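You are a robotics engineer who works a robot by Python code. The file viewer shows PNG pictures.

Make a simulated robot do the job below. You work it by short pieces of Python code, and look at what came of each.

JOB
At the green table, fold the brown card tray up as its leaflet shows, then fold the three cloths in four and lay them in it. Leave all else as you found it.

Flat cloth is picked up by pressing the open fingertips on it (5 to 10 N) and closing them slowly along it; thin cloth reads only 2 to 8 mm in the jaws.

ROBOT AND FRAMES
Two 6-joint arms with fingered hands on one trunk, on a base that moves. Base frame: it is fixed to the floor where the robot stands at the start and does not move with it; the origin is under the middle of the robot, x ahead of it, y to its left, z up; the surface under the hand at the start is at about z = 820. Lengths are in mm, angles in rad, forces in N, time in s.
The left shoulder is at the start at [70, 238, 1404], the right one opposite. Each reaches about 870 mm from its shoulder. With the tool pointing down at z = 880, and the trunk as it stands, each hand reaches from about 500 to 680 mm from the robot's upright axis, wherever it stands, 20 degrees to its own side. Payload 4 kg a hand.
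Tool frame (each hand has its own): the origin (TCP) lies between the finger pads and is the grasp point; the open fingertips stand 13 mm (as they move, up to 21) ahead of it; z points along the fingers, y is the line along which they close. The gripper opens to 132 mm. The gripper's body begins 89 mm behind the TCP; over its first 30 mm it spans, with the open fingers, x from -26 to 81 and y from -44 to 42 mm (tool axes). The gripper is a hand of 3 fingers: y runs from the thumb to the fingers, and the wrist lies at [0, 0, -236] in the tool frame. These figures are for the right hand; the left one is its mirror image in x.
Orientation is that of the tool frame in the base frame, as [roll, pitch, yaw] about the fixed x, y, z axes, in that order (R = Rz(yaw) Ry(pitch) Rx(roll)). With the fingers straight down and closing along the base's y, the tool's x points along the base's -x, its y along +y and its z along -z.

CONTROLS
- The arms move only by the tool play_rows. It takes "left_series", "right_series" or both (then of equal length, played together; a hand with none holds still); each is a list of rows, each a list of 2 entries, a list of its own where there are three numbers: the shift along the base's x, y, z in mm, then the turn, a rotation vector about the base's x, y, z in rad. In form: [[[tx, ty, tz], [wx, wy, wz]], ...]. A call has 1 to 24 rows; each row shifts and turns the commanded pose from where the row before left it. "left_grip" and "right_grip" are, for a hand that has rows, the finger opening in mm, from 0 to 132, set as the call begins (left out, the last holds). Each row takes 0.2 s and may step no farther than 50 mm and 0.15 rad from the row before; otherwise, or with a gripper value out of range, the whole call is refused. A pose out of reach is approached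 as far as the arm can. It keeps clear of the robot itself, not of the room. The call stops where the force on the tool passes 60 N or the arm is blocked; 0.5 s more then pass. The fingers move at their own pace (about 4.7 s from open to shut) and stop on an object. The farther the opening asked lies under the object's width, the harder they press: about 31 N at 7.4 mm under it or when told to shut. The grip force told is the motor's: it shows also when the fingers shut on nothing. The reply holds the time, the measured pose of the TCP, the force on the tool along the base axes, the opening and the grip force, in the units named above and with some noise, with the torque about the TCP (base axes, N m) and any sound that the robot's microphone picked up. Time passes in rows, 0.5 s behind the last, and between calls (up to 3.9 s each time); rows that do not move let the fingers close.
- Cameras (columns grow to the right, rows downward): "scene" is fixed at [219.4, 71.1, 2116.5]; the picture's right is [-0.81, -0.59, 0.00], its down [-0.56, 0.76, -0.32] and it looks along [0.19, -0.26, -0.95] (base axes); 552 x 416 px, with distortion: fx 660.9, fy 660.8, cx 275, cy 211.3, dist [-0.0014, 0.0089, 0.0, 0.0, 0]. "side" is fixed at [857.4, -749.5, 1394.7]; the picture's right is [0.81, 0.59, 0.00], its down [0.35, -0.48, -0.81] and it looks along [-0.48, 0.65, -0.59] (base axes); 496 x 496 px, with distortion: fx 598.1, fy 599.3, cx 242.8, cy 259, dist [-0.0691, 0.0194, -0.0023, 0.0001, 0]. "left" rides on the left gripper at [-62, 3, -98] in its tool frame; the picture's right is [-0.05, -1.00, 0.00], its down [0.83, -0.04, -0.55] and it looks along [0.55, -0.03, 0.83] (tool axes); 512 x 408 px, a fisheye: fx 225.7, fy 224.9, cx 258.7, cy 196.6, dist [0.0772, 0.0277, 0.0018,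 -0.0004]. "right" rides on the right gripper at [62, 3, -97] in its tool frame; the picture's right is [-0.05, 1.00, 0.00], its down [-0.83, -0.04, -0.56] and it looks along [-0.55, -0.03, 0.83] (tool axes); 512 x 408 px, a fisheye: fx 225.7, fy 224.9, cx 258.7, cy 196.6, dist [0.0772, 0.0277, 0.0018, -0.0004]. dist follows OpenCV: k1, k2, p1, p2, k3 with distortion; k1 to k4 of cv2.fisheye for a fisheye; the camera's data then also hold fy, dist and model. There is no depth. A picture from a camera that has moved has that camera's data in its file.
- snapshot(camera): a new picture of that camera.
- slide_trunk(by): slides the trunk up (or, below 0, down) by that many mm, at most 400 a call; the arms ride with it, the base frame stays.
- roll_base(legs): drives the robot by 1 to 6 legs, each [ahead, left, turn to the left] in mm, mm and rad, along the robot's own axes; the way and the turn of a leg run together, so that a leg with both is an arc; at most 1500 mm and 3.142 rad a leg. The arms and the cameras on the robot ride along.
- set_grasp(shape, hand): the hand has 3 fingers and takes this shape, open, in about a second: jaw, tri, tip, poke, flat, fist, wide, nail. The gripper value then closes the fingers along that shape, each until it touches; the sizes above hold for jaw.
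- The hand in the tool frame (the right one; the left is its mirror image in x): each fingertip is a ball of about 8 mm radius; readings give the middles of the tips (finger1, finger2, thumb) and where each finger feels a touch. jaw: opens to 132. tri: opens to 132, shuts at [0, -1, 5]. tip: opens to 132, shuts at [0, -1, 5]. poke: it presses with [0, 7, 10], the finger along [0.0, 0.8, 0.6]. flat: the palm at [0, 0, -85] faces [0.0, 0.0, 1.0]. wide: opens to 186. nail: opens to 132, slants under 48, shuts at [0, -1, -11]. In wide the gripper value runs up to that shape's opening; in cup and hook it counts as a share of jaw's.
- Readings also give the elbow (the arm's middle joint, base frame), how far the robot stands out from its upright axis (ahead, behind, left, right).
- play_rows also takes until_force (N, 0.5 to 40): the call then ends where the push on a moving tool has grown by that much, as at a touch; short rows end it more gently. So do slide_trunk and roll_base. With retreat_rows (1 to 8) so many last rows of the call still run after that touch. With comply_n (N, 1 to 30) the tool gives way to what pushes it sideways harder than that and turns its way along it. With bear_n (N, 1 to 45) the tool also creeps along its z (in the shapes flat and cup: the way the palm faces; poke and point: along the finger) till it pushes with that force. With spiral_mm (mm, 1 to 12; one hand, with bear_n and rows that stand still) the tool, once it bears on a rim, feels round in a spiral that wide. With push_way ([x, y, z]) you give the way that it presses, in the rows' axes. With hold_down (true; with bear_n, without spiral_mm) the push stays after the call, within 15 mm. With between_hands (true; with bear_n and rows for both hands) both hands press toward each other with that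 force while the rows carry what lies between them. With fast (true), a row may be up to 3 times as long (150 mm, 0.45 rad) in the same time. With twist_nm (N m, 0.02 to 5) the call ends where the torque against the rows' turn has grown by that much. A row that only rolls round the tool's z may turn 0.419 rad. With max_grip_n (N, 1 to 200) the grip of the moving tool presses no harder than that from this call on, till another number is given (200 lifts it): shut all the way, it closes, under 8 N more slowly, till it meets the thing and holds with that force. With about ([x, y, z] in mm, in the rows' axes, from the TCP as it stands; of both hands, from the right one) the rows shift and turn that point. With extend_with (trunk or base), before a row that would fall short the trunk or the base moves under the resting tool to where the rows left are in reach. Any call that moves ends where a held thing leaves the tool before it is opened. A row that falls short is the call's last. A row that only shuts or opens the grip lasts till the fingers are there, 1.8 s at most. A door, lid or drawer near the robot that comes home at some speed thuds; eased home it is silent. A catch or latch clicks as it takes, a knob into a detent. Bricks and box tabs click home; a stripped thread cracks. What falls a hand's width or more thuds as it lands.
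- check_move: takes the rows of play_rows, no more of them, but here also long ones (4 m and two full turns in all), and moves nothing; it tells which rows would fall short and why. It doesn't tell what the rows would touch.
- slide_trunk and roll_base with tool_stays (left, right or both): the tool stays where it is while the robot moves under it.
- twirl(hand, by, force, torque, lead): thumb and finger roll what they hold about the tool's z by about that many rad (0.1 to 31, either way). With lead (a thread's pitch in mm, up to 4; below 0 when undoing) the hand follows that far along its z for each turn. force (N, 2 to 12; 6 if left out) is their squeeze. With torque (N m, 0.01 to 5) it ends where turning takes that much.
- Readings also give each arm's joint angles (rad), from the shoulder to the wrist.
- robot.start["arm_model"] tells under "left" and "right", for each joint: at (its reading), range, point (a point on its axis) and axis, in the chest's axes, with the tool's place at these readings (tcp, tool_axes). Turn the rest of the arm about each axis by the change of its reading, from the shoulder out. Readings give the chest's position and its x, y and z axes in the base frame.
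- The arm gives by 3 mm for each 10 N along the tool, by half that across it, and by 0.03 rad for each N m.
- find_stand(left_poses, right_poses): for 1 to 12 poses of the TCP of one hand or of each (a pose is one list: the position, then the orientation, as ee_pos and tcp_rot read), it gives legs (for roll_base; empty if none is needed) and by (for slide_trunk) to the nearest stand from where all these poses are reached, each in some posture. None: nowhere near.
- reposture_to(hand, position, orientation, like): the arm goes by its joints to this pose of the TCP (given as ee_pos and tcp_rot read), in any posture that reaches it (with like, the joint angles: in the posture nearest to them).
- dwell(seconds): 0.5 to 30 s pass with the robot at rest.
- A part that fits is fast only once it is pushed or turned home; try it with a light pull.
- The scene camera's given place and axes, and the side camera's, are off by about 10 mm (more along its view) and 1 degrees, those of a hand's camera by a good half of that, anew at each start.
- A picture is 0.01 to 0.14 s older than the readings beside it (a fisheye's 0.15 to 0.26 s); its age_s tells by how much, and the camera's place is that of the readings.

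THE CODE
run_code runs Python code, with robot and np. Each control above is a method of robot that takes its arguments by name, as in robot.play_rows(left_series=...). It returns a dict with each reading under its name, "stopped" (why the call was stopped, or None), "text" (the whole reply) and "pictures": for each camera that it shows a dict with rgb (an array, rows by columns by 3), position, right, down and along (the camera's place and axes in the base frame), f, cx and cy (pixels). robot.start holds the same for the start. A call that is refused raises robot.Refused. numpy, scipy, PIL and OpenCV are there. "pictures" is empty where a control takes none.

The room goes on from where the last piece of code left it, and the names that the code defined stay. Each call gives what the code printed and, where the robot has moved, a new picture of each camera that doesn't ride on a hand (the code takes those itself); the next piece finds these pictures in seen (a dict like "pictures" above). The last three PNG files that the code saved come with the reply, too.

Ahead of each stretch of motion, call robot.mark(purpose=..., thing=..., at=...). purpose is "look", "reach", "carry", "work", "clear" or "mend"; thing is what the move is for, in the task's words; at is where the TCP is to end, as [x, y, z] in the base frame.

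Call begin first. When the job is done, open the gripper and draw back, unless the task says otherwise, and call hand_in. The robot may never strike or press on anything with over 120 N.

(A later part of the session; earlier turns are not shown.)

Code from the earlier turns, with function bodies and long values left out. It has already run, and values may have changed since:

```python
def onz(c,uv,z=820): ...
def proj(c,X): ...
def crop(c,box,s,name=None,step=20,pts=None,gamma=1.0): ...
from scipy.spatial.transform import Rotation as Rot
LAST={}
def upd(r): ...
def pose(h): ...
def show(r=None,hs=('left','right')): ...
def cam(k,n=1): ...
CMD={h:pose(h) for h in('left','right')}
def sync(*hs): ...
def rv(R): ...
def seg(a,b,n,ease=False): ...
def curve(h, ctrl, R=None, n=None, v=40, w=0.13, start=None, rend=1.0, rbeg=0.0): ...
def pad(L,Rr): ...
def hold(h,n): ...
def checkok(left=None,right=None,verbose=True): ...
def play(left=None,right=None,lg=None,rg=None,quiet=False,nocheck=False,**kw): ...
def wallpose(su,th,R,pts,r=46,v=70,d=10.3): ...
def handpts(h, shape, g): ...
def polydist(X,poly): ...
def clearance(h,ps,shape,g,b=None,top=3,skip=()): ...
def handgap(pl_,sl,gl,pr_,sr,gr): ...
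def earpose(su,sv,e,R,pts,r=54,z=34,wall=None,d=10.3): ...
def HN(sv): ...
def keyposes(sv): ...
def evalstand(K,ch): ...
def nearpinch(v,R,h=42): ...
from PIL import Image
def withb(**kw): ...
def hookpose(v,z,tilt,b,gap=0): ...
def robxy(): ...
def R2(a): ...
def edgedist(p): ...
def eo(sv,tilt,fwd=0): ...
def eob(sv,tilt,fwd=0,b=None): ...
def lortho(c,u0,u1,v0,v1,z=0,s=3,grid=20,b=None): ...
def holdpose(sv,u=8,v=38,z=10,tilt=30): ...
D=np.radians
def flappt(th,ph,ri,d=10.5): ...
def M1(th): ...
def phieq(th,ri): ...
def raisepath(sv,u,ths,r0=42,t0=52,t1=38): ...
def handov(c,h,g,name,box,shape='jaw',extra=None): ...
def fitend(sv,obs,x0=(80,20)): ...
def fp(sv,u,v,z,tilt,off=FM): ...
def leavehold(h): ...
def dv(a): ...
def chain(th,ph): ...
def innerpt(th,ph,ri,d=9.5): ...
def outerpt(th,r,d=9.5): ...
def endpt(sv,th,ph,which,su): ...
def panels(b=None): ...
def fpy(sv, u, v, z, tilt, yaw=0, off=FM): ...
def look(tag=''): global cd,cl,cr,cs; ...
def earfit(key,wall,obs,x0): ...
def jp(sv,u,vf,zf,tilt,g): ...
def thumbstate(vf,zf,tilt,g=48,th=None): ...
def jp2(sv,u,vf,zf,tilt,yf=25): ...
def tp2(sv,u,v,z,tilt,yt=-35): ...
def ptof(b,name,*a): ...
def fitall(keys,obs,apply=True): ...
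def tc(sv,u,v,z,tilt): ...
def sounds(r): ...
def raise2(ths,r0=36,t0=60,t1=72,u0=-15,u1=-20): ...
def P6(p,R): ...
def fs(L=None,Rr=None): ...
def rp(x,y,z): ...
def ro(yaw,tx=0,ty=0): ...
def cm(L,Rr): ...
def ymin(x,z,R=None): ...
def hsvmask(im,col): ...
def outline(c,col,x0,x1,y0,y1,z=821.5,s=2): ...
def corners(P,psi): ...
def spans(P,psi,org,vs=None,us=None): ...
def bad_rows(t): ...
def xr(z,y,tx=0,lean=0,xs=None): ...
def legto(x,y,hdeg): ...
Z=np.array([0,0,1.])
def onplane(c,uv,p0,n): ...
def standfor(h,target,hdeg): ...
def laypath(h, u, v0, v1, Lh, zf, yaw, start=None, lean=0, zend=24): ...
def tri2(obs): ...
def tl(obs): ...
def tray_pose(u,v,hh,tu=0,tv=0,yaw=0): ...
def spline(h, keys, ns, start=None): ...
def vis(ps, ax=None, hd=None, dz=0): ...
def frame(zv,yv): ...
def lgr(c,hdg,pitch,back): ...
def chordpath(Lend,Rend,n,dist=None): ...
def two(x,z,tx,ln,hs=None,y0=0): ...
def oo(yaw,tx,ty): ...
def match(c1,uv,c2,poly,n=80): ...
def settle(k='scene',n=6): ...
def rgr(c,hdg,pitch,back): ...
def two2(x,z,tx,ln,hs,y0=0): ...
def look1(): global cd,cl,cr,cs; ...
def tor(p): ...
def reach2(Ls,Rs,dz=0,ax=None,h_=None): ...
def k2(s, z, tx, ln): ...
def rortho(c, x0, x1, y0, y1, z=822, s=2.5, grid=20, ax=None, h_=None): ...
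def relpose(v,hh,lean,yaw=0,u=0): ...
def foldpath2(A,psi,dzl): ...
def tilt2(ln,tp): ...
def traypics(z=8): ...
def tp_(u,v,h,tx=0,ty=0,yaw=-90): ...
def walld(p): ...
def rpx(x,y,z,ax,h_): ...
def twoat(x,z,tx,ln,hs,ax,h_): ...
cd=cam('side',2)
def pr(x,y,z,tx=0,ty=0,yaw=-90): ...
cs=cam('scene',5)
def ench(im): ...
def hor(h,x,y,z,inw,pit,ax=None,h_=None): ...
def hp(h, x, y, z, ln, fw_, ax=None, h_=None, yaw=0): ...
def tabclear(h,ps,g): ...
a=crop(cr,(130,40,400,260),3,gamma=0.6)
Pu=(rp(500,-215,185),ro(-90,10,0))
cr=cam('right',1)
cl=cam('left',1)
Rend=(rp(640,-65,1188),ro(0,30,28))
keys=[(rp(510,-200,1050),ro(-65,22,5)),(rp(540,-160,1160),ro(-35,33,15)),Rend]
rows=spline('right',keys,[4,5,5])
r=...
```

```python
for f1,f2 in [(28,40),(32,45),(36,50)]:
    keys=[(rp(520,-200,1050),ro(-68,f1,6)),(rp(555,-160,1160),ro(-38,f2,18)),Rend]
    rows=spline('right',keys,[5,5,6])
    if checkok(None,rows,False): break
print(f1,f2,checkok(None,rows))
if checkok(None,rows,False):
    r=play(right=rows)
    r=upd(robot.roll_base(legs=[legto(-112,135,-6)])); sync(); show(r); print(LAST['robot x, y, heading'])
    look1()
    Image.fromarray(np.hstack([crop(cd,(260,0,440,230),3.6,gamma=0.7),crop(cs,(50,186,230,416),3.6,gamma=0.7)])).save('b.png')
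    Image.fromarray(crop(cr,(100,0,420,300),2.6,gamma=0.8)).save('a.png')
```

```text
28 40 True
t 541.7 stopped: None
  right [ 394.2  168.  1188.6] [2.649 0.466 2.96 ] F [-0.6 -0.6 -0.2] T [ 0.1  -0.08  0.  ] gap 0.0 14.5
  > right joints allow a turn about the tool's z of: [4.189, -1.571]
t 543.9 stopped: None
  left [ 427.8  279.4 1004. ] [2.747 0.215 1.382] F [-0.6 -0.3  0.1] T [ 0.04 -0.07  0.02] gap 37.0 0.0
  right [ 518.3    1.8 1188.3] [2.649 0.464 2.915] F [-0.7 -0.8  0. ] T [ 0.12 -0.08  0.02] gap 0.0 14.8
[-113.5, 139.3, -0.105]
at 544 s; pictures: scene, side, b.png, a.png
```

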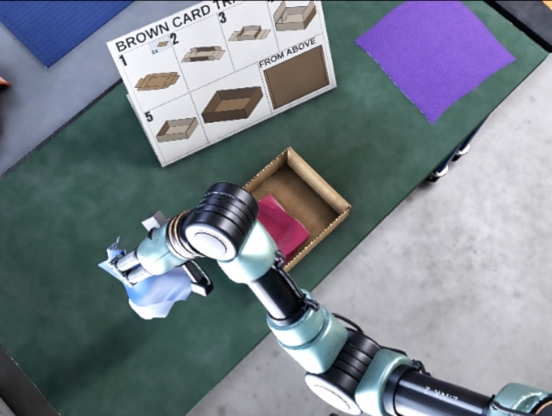

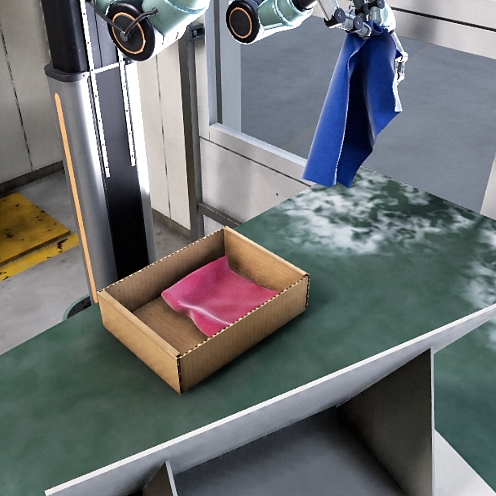

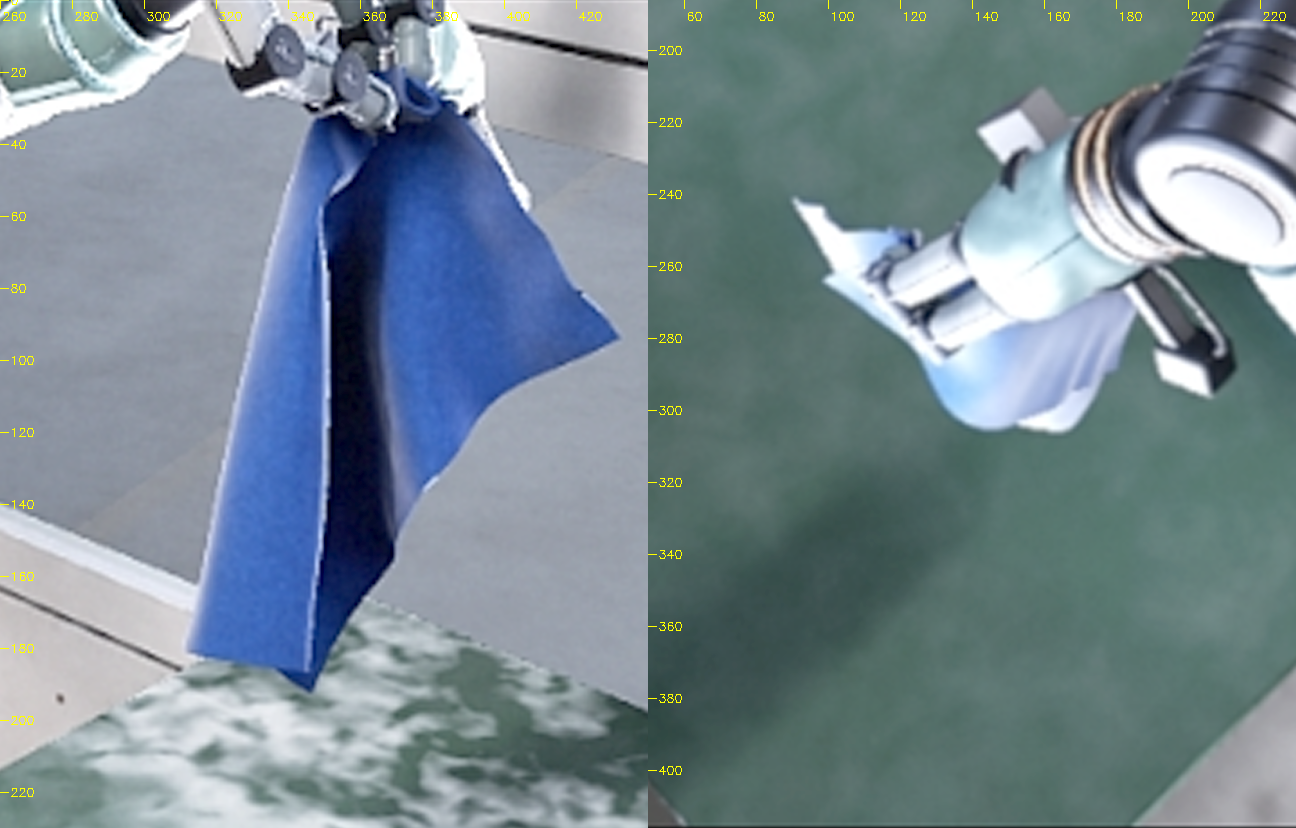

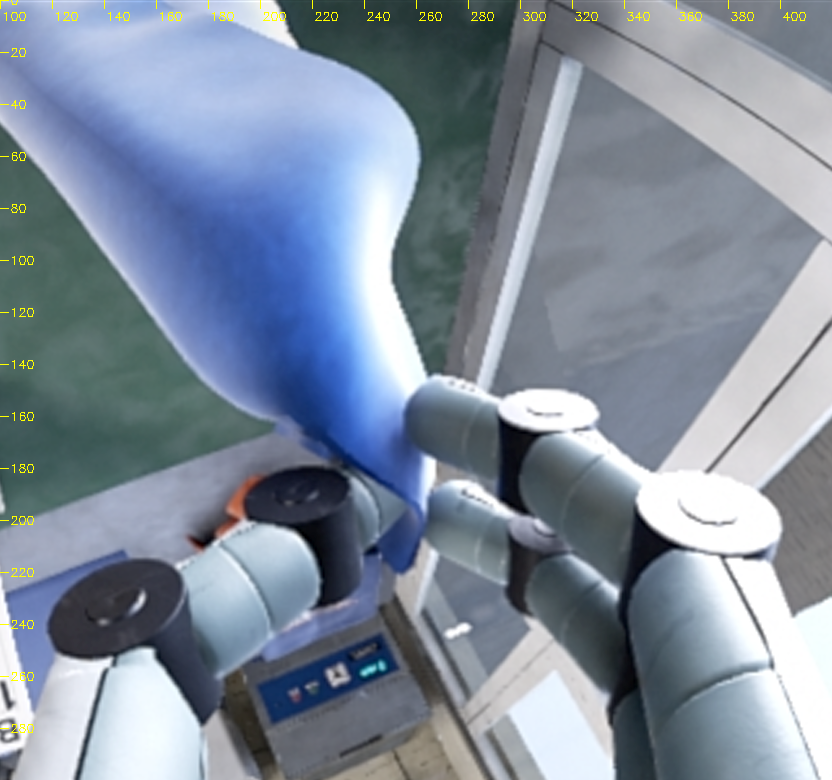

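```python
ims=[]
for i in range(4):
    cd=cam('side',1); ims.append(crop(cd,(290,0,440,200),2.6,gamma=0.7))
cs=cam('scene',1); cl=cam('left',1); cr=cam('right',1)
Image.fromarray(np.hstack(ims)).save('a.png')
Image.fromarray(np.hstack([crop(cd,(290,0,440,200),4.5,step=10,gamma=0.7),crop(cs,(70,215,190,335),7.5,step=10,gamma=0.9)])).save('b.png')
```

```text
at 548 s; pictures: a.png, b.png
```

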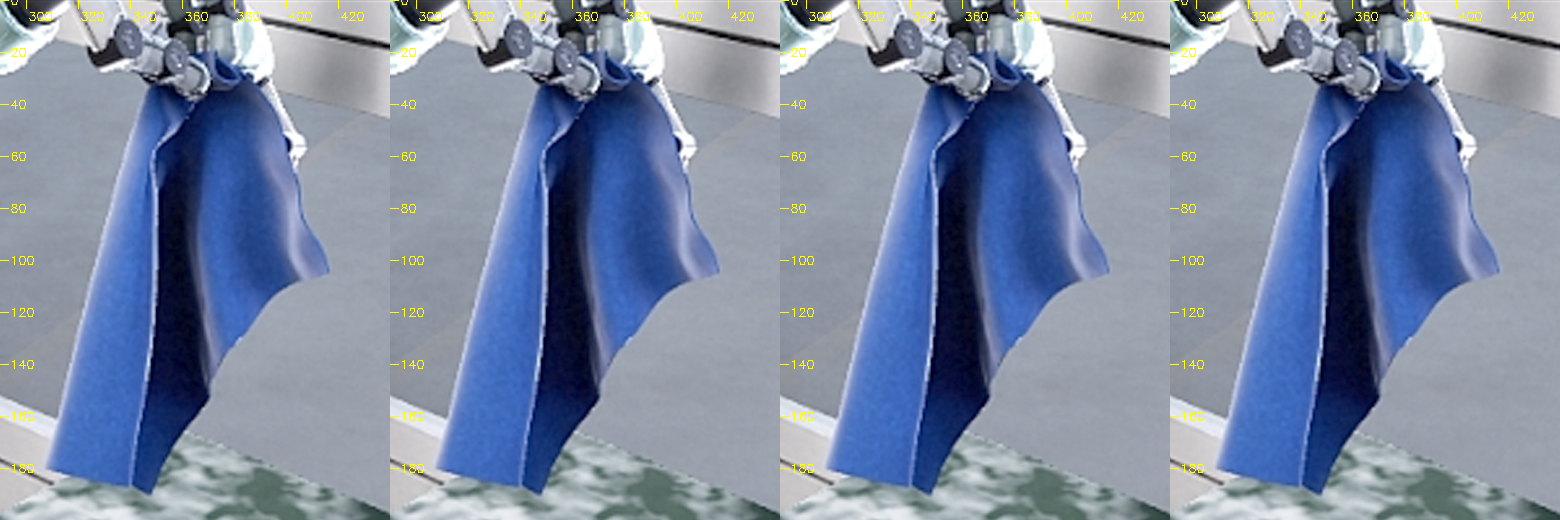

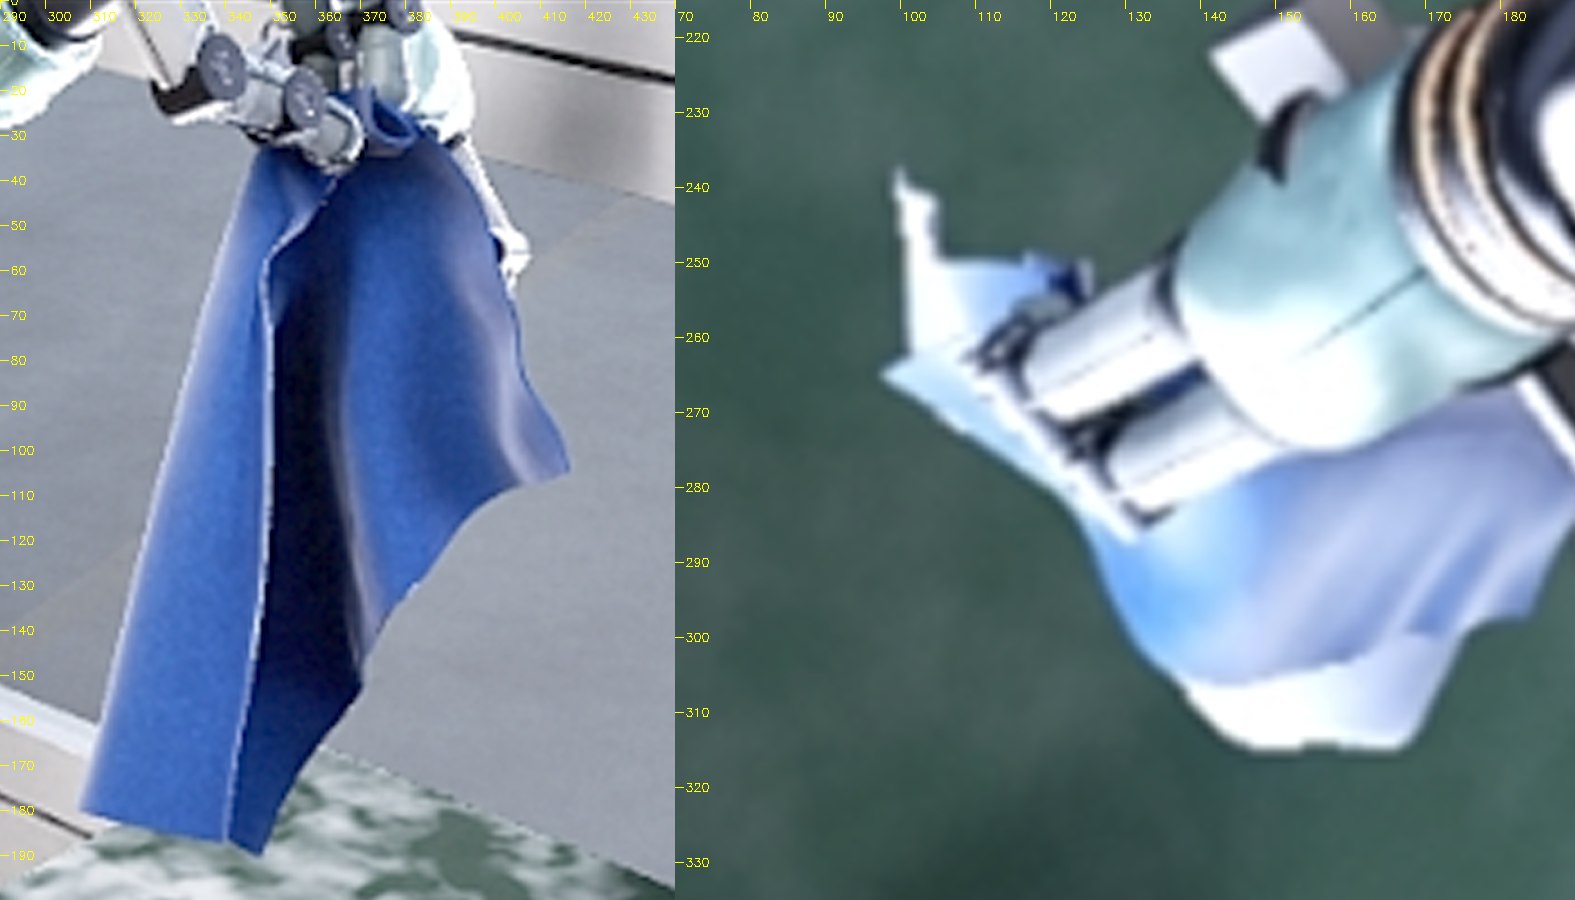

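```python
print('short',tri2([(cd,(416.5,104)),(cs,(100,238))]),pose('right')[0])
for z in (985,1000,1015): print(z,onz(cd,[(340,187)],z)[0].round(),onz(cd,[(308,180)],z)[0].round())
Rend=(rp(640,-70,1188),ro(58,30,28))
Rs=seg(CMD['right'],Rend,9,ease=True) if False else seg(CMD['right'],Rend,10)
Lend=lgr(rp(662,85,1000),robxy()[1]-D(90),6,0)
Ls=curve('left',[rp(600,180,1000),Lend[0]],Lend[1],n=12)
print(checkok(Ls,Rs))
```

```text
short (array([ 609.,   -4., 1101.]), [array([-0.3,  0.1]), array([-0.2, -0.1])]) [ 518.3    1.8 1188.3]
985 [543. -74. 985.] [495. -83. 985.]
1000 [ 555.  -98. 1000.] [ 509. -107. 1000.]
1015 [ 566. -123. 1015.] [ 522. -131. 1015.]
left hand would fall short: row 11, 12 (row 11: the arm is stretched; short by 15.0 mm and 0.105 rad; the last pose is in reach with the trunk moved by -150.0 mm; with extend_with the robot looks for a place from which the rows are in reach)
left fingertips at the last pose, as now bent (base frame): [[578.0, 146.0, 1011.0], [578.0, 149.0, 987.0], [525.0, 154.0, 999.0]]
right fingertips at the last pose, as now bent (base frame): [[507.0, 3.0, 1175.0], [517.0, 19.0, 1190.0], [523.0, 1.0, 1186.0]]
False
at 548 s; pictures: scene, side
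```

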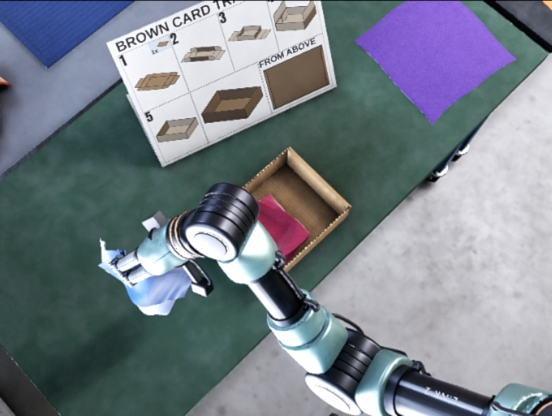

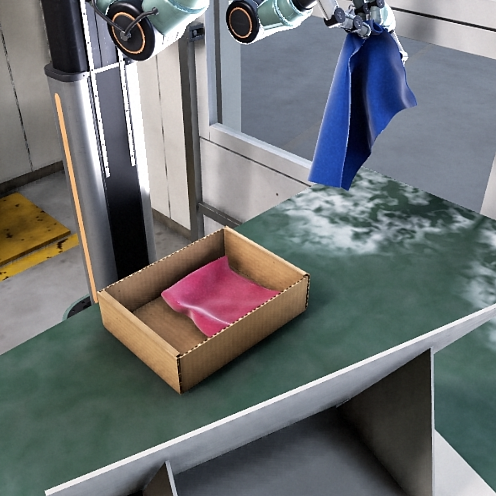

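```python
for yw,xr in [(76,615),(72,615),(72,630)]:
    Rend=(rp(xr,-85,1188),ro(yw,30,28))
    Rs=seg(CMD['right'],Rend,12)
    Lend=lgr(rp(640,85,1125),robxy()[1]-D(92),20,0)
    Ls=curve('left',[rp(590,185,1080),Lend[0]],Lend[1],n=12)
    ok=checkok(Ls,Rs)
    if ok: break
print(ok,yw,xr,min(handgap(a,'jaw',37,b,'jaw',0) for a,b in zip(Ls,Rs)),walld(Lend[0]-236*Lend[1][:,2]))
if ok:
    robot.mark(purpose='reach',thing='blue cloth',at=[float(v) for v in Lend[0]])
    r=play(Ls,Rs)
    cd=cam('side',1); look1()
    Image.fromarray(np.hstack([crop(cd,(290,0,450,200),4.5,step=10,gamma=0.7),crop(cs,(50,230,190,370),900/140,step=10,gamma=0.9)[:900]])).save('b.png')
    Image.fromarray(np.hstack([crop(cl,(130,0,400,300),2.8,gamma=0.7),crop(cr,(130,0,400,300),2.8,gamma=0.8)])).save('a.png')
```

```text
True 76 615 (148.1, 'f1d0', 'f2d0') 152.92444893542915
t 551.6 stopped: None
  left [ 530.9  157.3 1124.1] [-3.14   1.218  1.436] F [ 0.  -0.8 -0.1] T [ 0.   -0.01 -0.05] gap 37.0 0.2
  right [ 488.6   -9.3 1189.1] [-2.74   0.541 -1.808] F [-0.8 -0.4 -0.2] T [ 0.07 -0.1  -0.02] gap 0.0 15.1
  > left joints allow a turn about the tool's z of: [3.142, -2.793]
  > right joints allow a turn about the tool's z of: [5.585, -0.349]
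at 552 s; pictures: scene, side, b.png, a.png
```

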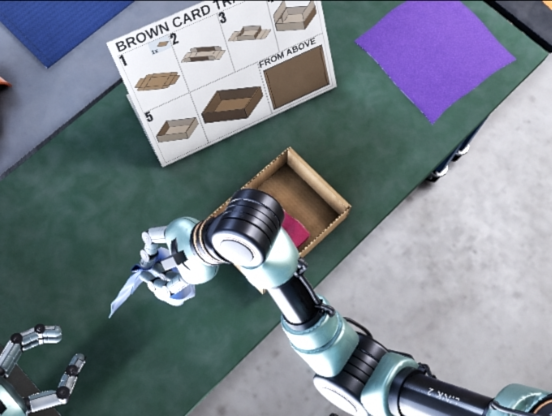

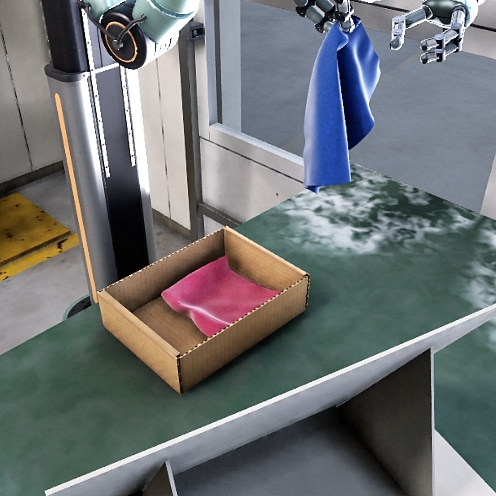

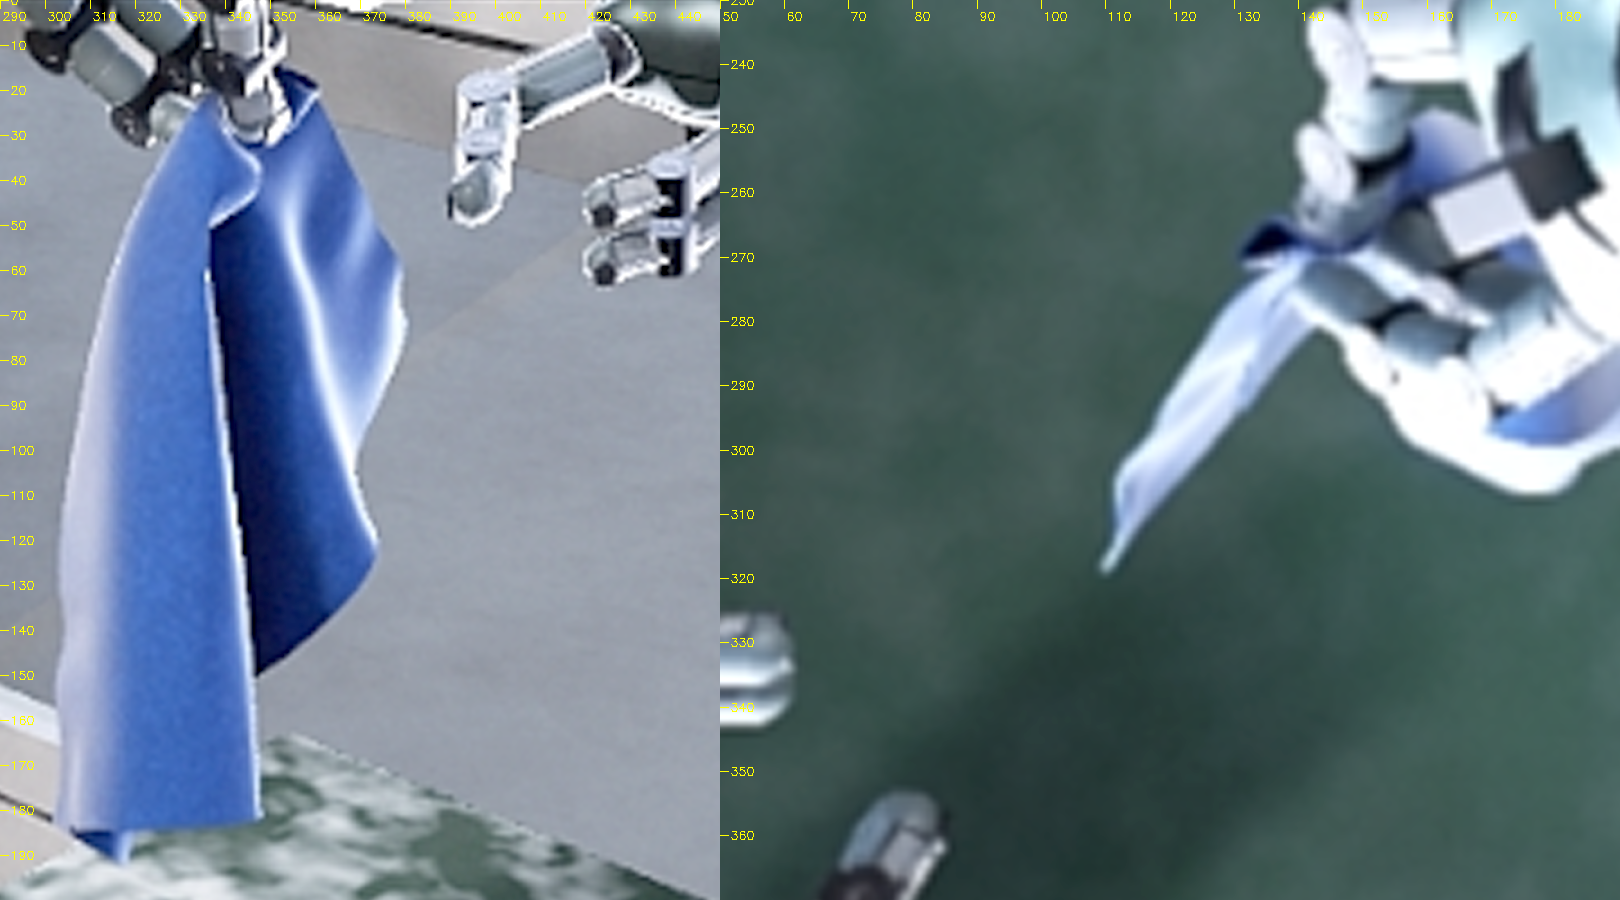

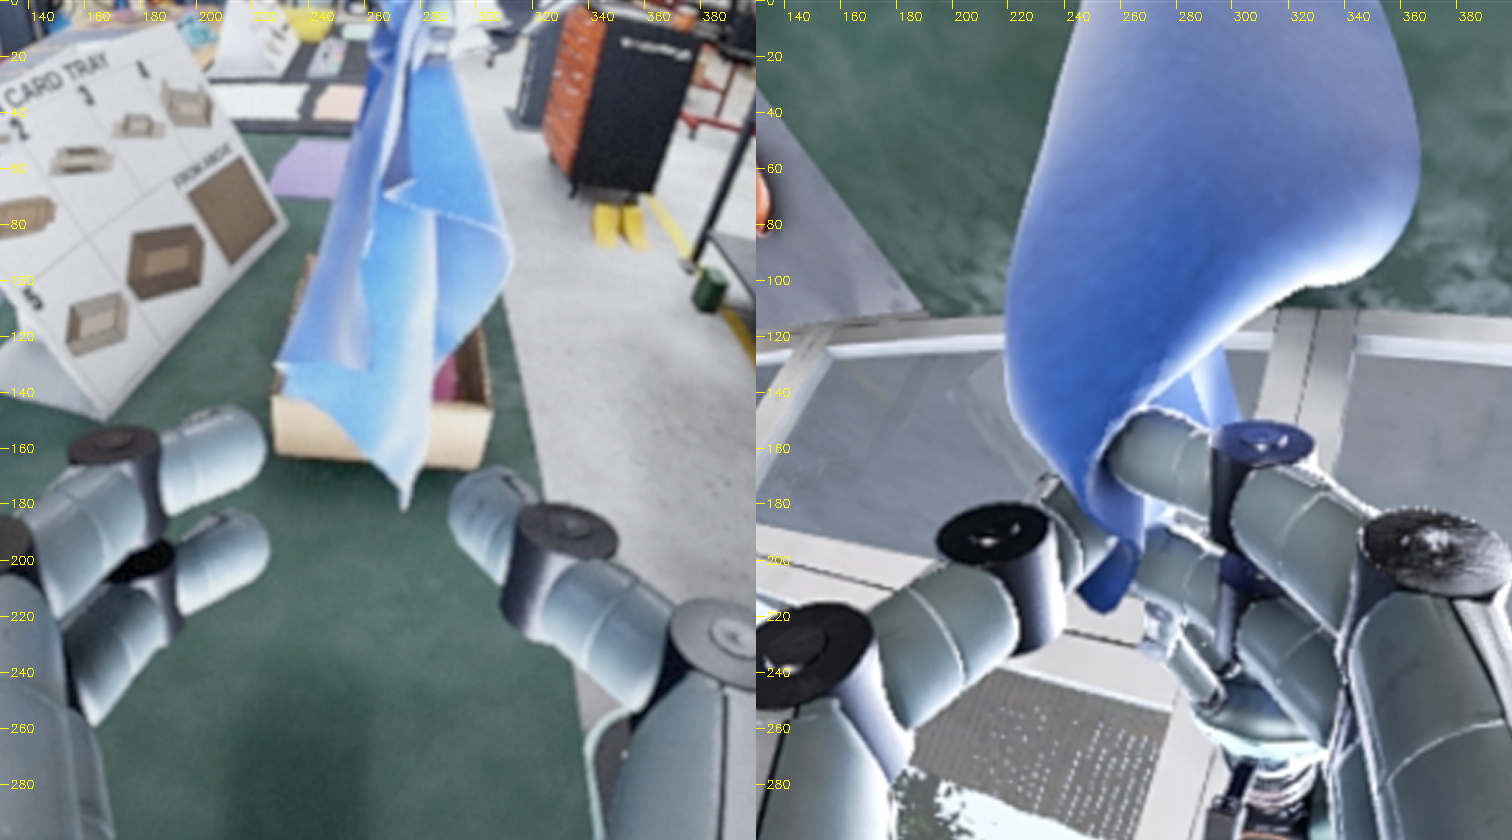

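```python
look1()
Image.fromarray(np.hstack([crop(cl,(240,0,330,150),6,step=10,gamma=1.0),crop(cd,(335,0,425,150),6,step=10,gamma=0.8),crop(cs,(85,245,160,345),9,step=10,gamma=1.0)])).save('a.png')
for z in (1090,1105,1120,1135,1150):
    X=onz(cs,[(110,319)],z)[0]; print(z,X.round(),proj(cl,X).round(1),proj(cd,X).round(1),proj(cr,X).round(1))
```

```text
1090 [ 514.   86. 1090.] [[266.9 144.7]] [[379.5  79. ]] [[308.9 149.8]]
1105 [ 510.   86. 1105.] [[273.5 130.5]] [[378.1  68.8]] [[309.8 161.2]]
1120 [ 506.   86. 1120.] [[280.7 114.9]] [[376.7  58.4]] [[310.7 173.6]]
1135 [ 501.   86. 1135.] [[288.8  97.7]] [[375.2  47.9]] [[311.6 187. ]]
1150 [ 497.   85. 1150.] [[297.6  79. ]] [[373.7  37.2]] [[312.4 201.5]]
at 553 s; pictures: a.png
```

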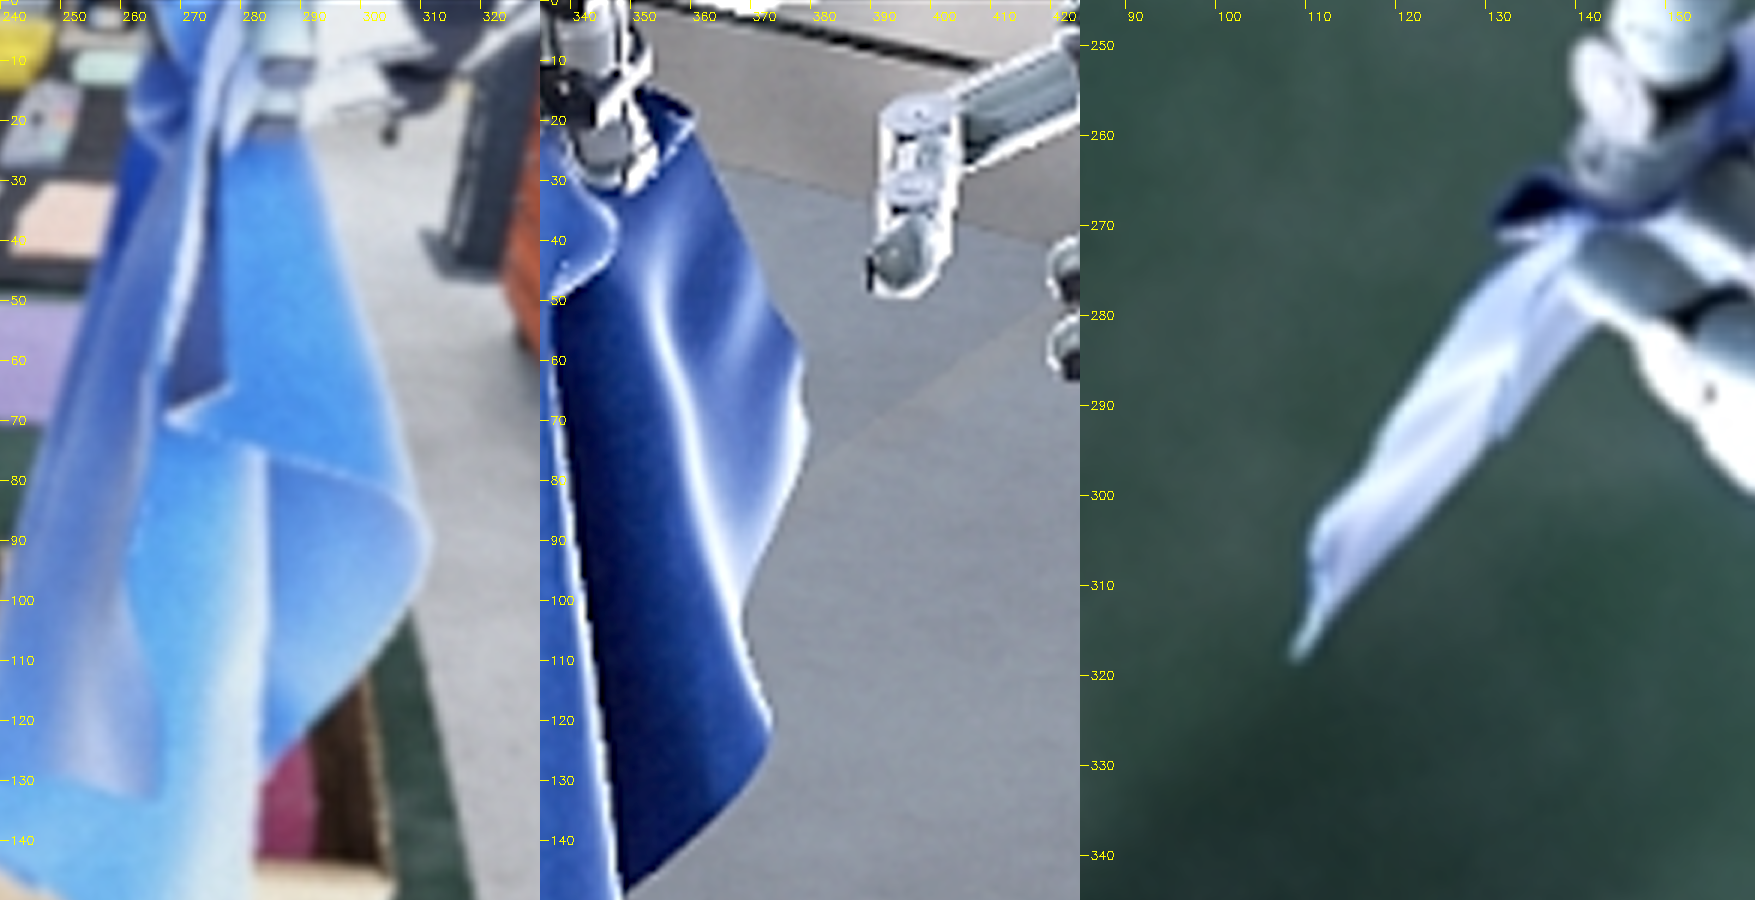

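```python
S={'A':(109,318.5),'B':(111,303),'C':(131,294)}; Dd={'a':(378.5,60),'b':(380,72),'c':(374,122),'d':(347,181),'e':(318,191),'f':(336,50)}; Lf={'p':(268,70),'q':(278,65),'r':(275,182),'s':(311,90),'t':(266,132),'u':(228,130)}
for k1,u1 in S.items():
    for k2,u2 in Dd.items():
        X,e=tri2([(cs,u1),(cd,u2)])
        if np.abs(e).max()<2.5: print(k1,k2,X,np.abs(e).max(),'left',proj(cl,X).round(),'right',proj(cr,X).round())
for k1,u1 in Lf.items():
    for k2,u2 in Dd.items():
        X,e=tri2([(cl,u1),(cd,u2)])
        if np.abs(e).max()<2.5: print(k1,k2,X,np.abs(e).max(),'scene',proj(cs,X).round())
cl2=cam('left',4)
g=crop(cl2,(215,40,325,200),6,step=0).astype(float); v=g[...,0]+g[...,1]; v=np.clip((v-120)/330,0,1)
im=(np.dstack([v,v,v])*255).astype(np.uint8)
Image.fromarray(np.hstack([crop(cl2,(215,40,325,200),6,step=10,gamma=1.6),im])).save('a.png')
Image.fromarray(crop(cam('right',3),(240,90,360,230),6,step=10)).save('b.png')
```

```text
A a [ 508.   86. 1118.] 0.3 left [[277. 117.]] right [[309. 172.]]
A b [ 513.   86. 1101.] 0.2 left [[269. 135.]] right [[308. 158.]]
B a [ 518.   66. 1125.] 0.5 left [[262.  97.]] right [[291. 166.]]
B b [ 523.   66. 1108.] 0.6 left [[255. 114.]] right [[290. 152.]]
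r e [473.  -7. 924.] 0.2 scene [[181. 306.]]
t b [ 515.   83. 1102.] 0.4 scene [[109. 316.]]
u c [ 546.   14. 1053.] 0.8 scene [[129. 276.]]
u d [548. -65. 992.] 0.5 scene [[164. 248.]]
at 553 s; pictures: a.png, b.png
```

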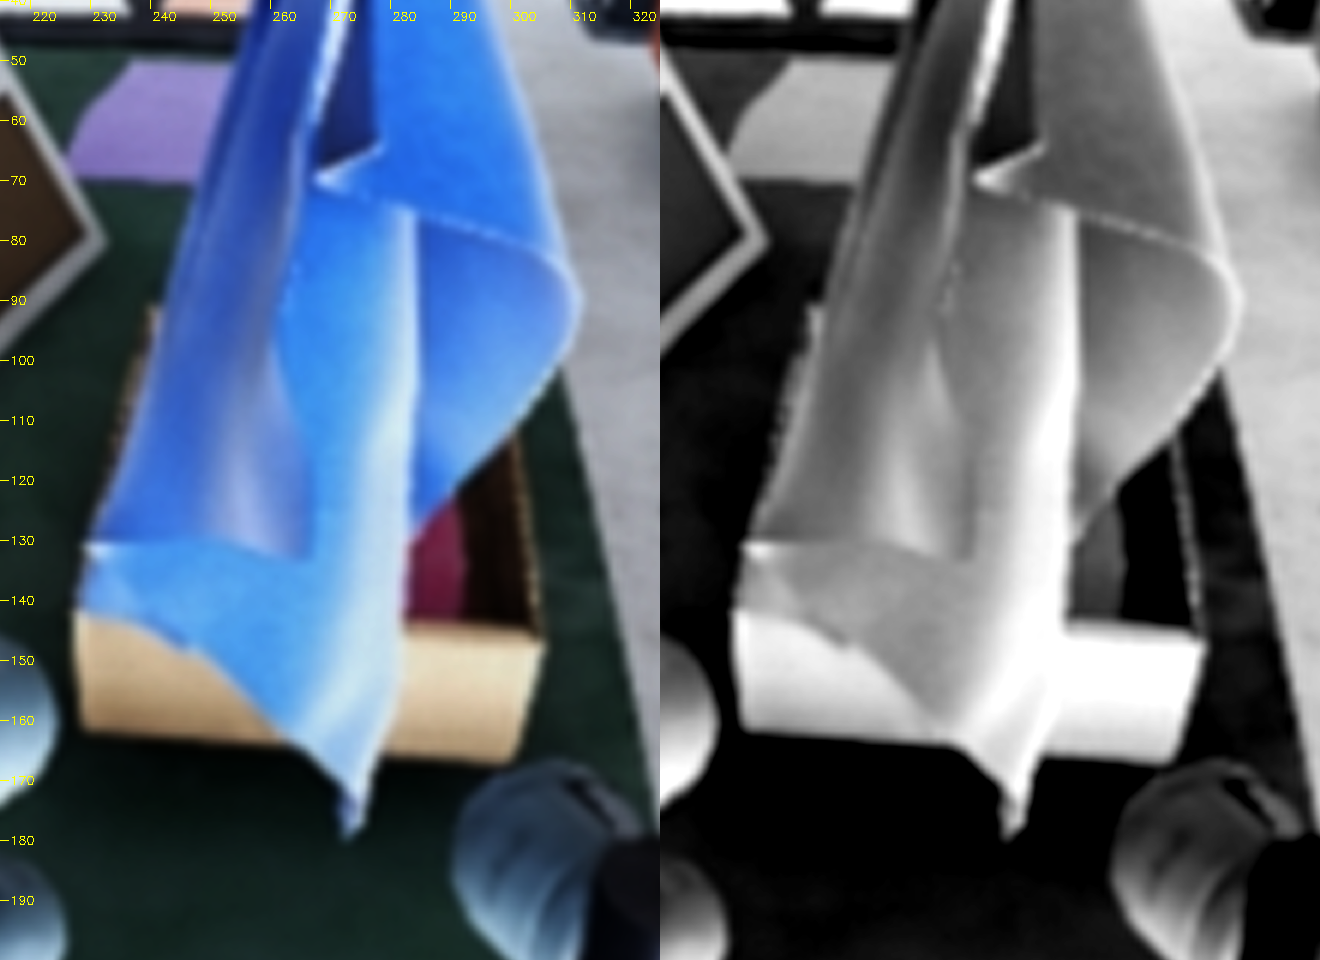

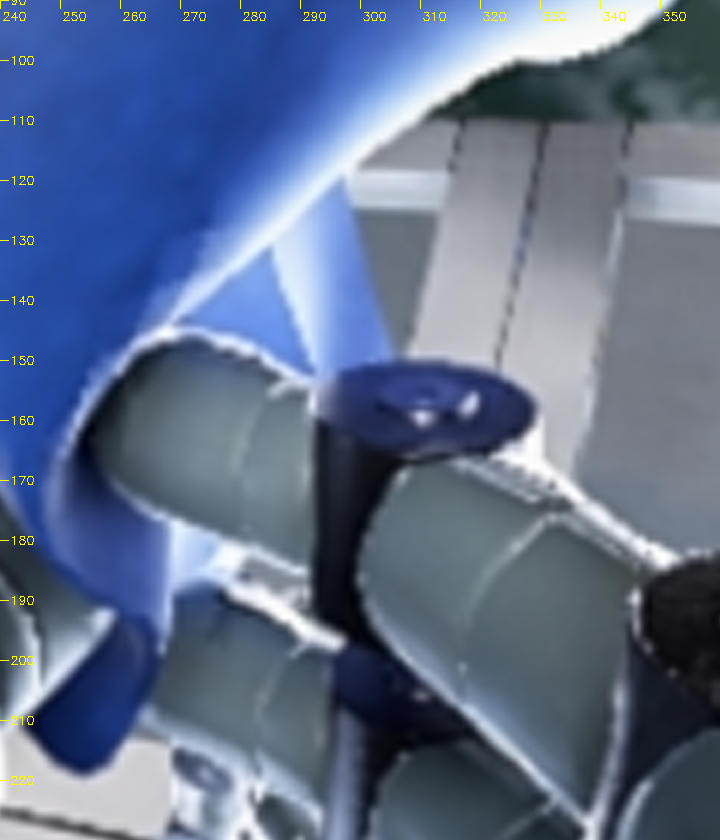

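```python
G=np.array([521,64.5,1105.]); Lg=lgr(G,D(-84),22,4.5)
rows=curve('left',[Lg[0]-Lg[1][:,2]*45,Lg[0]],Lg[1],n=4,rend=0.7)
print(min(handgap(a,'jaw',37,CMD['right'],'jaw',0) for a in rows),[p[0].round().tolist() for p in rows])
r=play(left=rows)
cl=cam('left',1); cs=cam('scene',1); a=np.hstack([crop(cl,(180,100,340,260),4,gamma=1.2),crop(cs,(60,260,160,360),6.4)])
r=play(left=hold('left',7),lg=0,max_grip_n=15)
cl=cam('left',1); cs=cam('scene',1); b=np.hstack([crop(cl,(180,100,340,260),4,gamma=1.2),crop(cs,(60,260,160,360),6.4)])
Image.fromarray(np.vstack([a,b])).save('a.png'); print(LAST['left_fingertips'])
```

```text
(84.1, 'thd0', 'f2d0') [[526.0, 135.0, 1123.0], [521.0, 112.0, 1120.0], [520.0, 90.0, 1114.0], [521.0, 69.0, 1107.0]]
t 554.6 stopped: None
  left [ 519.1   68.9 1106.3] [-3.136  1.189  1.679] F [-0.2 -0.9 -0.1] T [ 0.01 -0.02  0.02] gap 37.0 0.1
  > left joints allow a turn about the tool's z of: [3.316, -2.618]
t 558.5 stopped: None
  left [ 519.    68.5 1106.3] [-3.135  1.189  1.681] F [-0.3 -1.2  0.5] T [ 0.01 -0.01  0.02] gap 0.0 15.6
  > left joints allow a turn about the tool's z of: [3.316, -2.618]
[[-11.8, 4.3, 5.6], [12.2, 4.1, 6.8], [0.2, -6.1, 4.8]]
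at 559 s; pictures: scene, side, a.png
```

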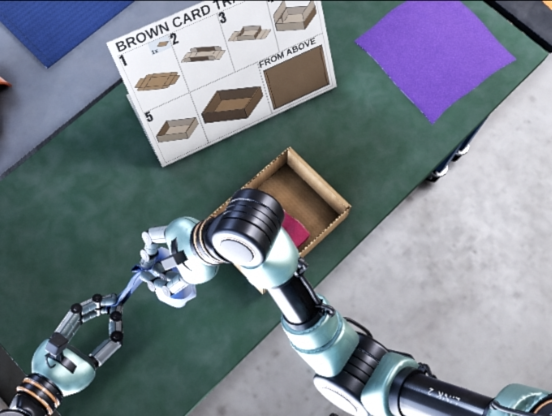

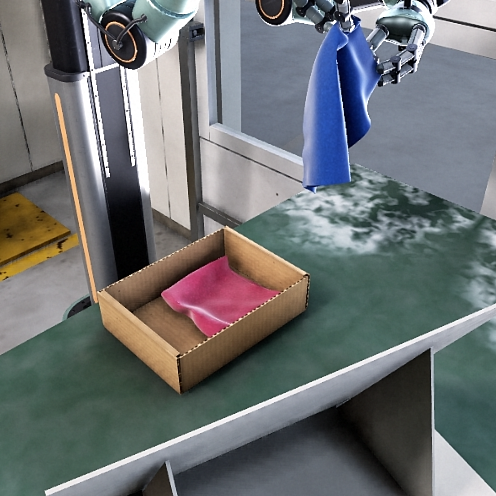

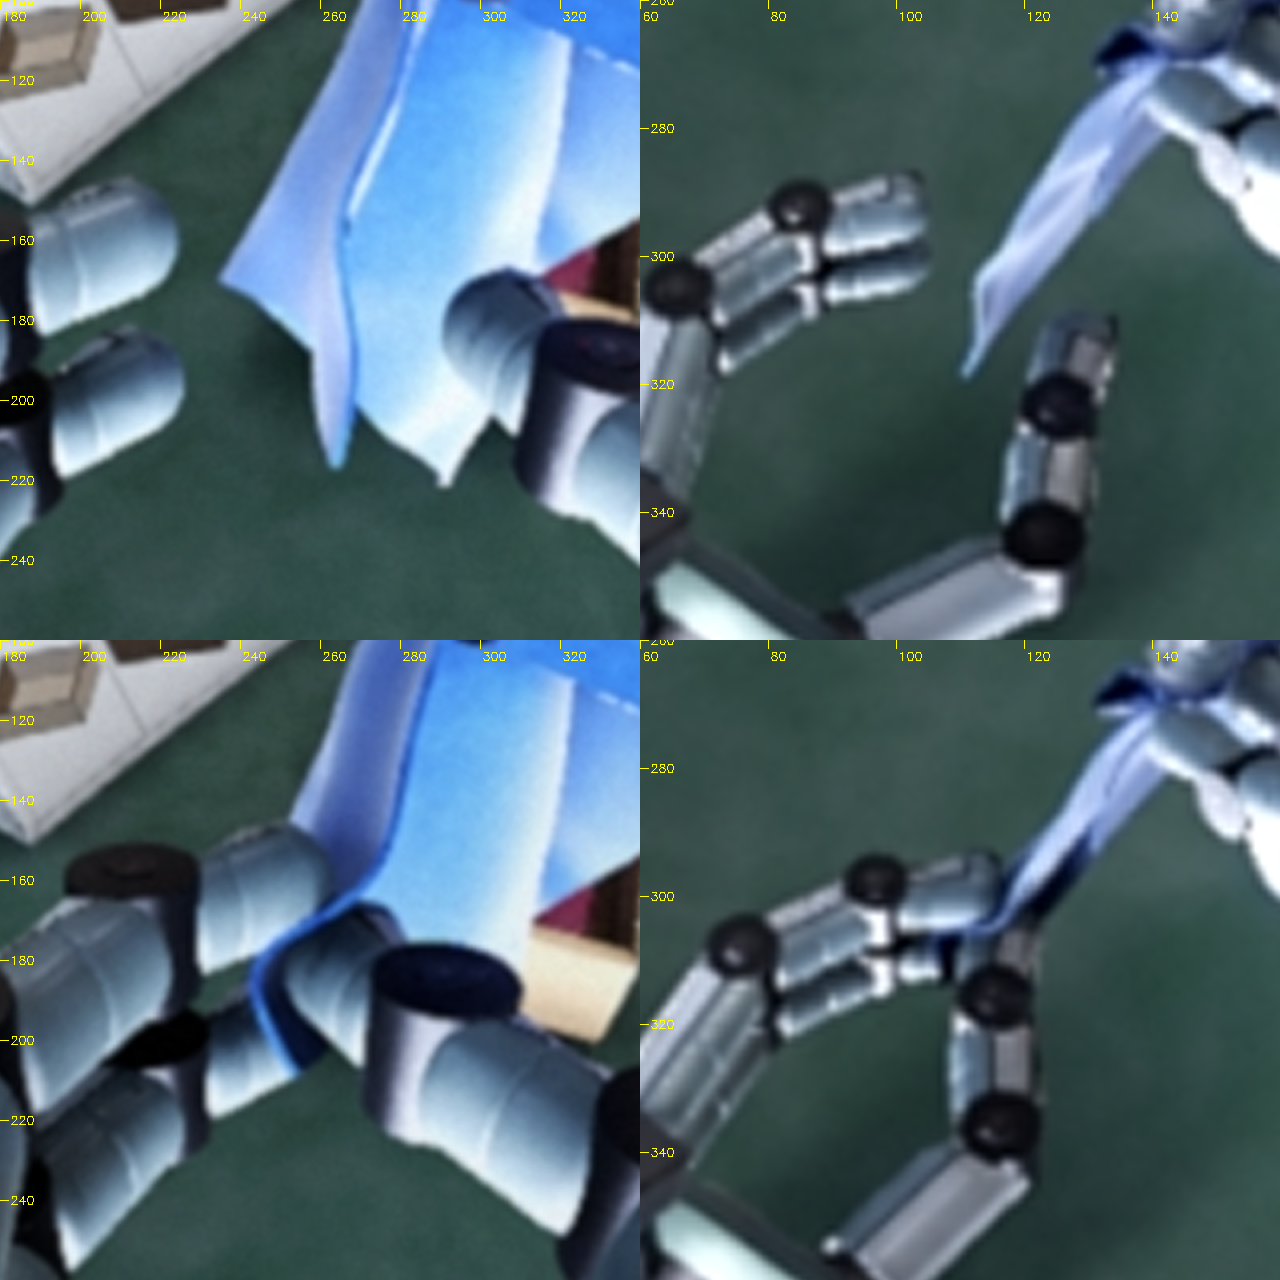

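```python
Lend=(rp(648,100,1192),ro(-90,30,-28))
a=CMD['left']; b=CMD['right']
Lk=[(np.array([519,84,1140.]),None),(np.array([521,94,1172.]),None),(np.array([530,130,1190.]),None),Lend]
w=rv(Lend[1]@a[1].T); fr=[0.15,0.3,0.65,1]
Lk=[(k[0],Rot.from_rotvec(w*f).as_matrix()@a[1]) for k,f in zip(Lk,fr)]
Ls=spline('left',Lk,[2,2,3,3])
Rend=rgr(rp(622,-95,1030),robxy()[1]+D(90),18,0)
Rk=[(b[0]+Z*1,b[1]),(b[0]-b[1][:,2]*35+np.array([0,-12,0]),ro(60,30,30)),(rp(592,-150,1160),ro(0,25,42)),(rp(605,-135,1085),ro(-50,12,58)),Rend]
Rs=spline('right',Rk,[3,3,8,7,6])
print(checkok(Ls,Rs),len(Rs),max(np.linalg.norm(rv(q[1]@p[1].T)) for p,q in zip([b]+Rs,Rs)),max(np.linalg.norm(rv(q[1]@p[1].T)) for p,q in zip([a]+Ls,Ls)))
Lp,Rp_,n=pad(Ls,Rs); print(min(handgap(p,'jaw',0,q,'jaw',38) for p,q in zip(Lp,Rp_)))
```

```text
right hand would fall short: row 3 (row 3: joint 5 at its end (1 is at the shoulder); short by 8.0 mm and 0.035 rad; another posture of the arm reaches the last pose; with extend_with the robot looks for a place from which the rows are in reach)
left fingertips at the last pose, as now bent (base frame): [[545.0, 158.0, 1194.0], [548.0, 179.0, 1184.0], [538.0, 169.0, 1186.0]]
right fingertips at the last pose, as now bent (base frame): [[503.0, -10.0, 1040.0], [503.0, -19.0, 1018.0], [487.0, -14.0, 1029.0]]
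False 27 0.15094073638122962 0.09610081257740655
(69.7, 'thd1', 'f2d0')
at 559 s; pictures: scene, side
```

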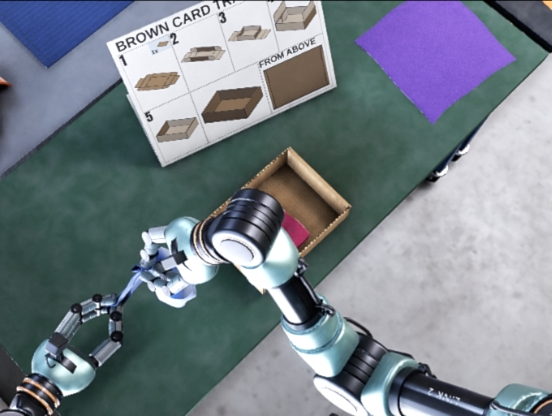

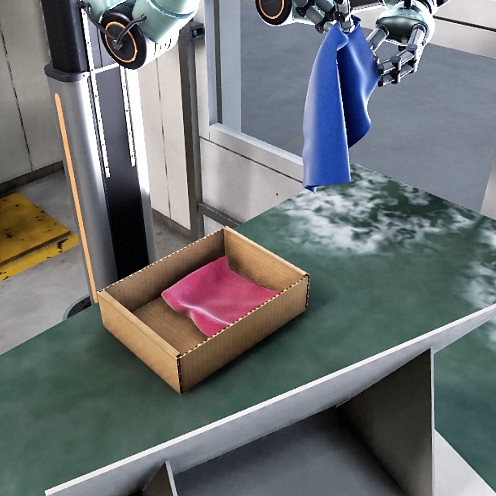

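```python
Rk=[(b[0],b[1]),(rp(603,-122,1196),ro(60,34,36)),(rp(596,-160,1150),ro(2,26,44)),(rp(605,-138,1080),ro(-50,12,59)),Rend]
Rs=spline('right',Rk,[3,3,8,7,7])
ok=checkok(Ls,Rs); print(ok,len(Rs),max(np.linalg.norm(rv(q[1]@p[1].T)) for p,q in zip([b]+Rs,Rs)))
if ok:
    robot.mark(purpose='reach',thing='blue cloth',at=[float(v) for v in Rend[0]])
    r=play(Ls,Rs,rg=38)
    cd=cam('side',1); look1()
    Image.fromarray(np.hstack([crop(cd,(320,0,480,220),4,step=10,gamma=0.7),crop(cs,(20,256,180,416),5.5,step=10,gamma=0.9)])).save('b.png')
    Image.fromarray(np.hstack([crop(cl,(130,0,400,300),2.8,gamma=0.9),crop(cr,(130,0,400,300),2.8,gamma=0.8)])).save('a.png')
```

```text
True 28 0.155955438075183
Traceback (most recent call last):
  File "code321", line 7, in <module>
    r=play(Ls,Rs,rg=38)
  File "code22", line 25, in play
    r=upd(robot.play_rows(**k)); LOG.append(r['text'])
          ~~~~~~~~~~~~~~~^^^^^
Refused: row 15 steps farther than a row can; nothing moved
at 559 s; pictures: scene, side
```

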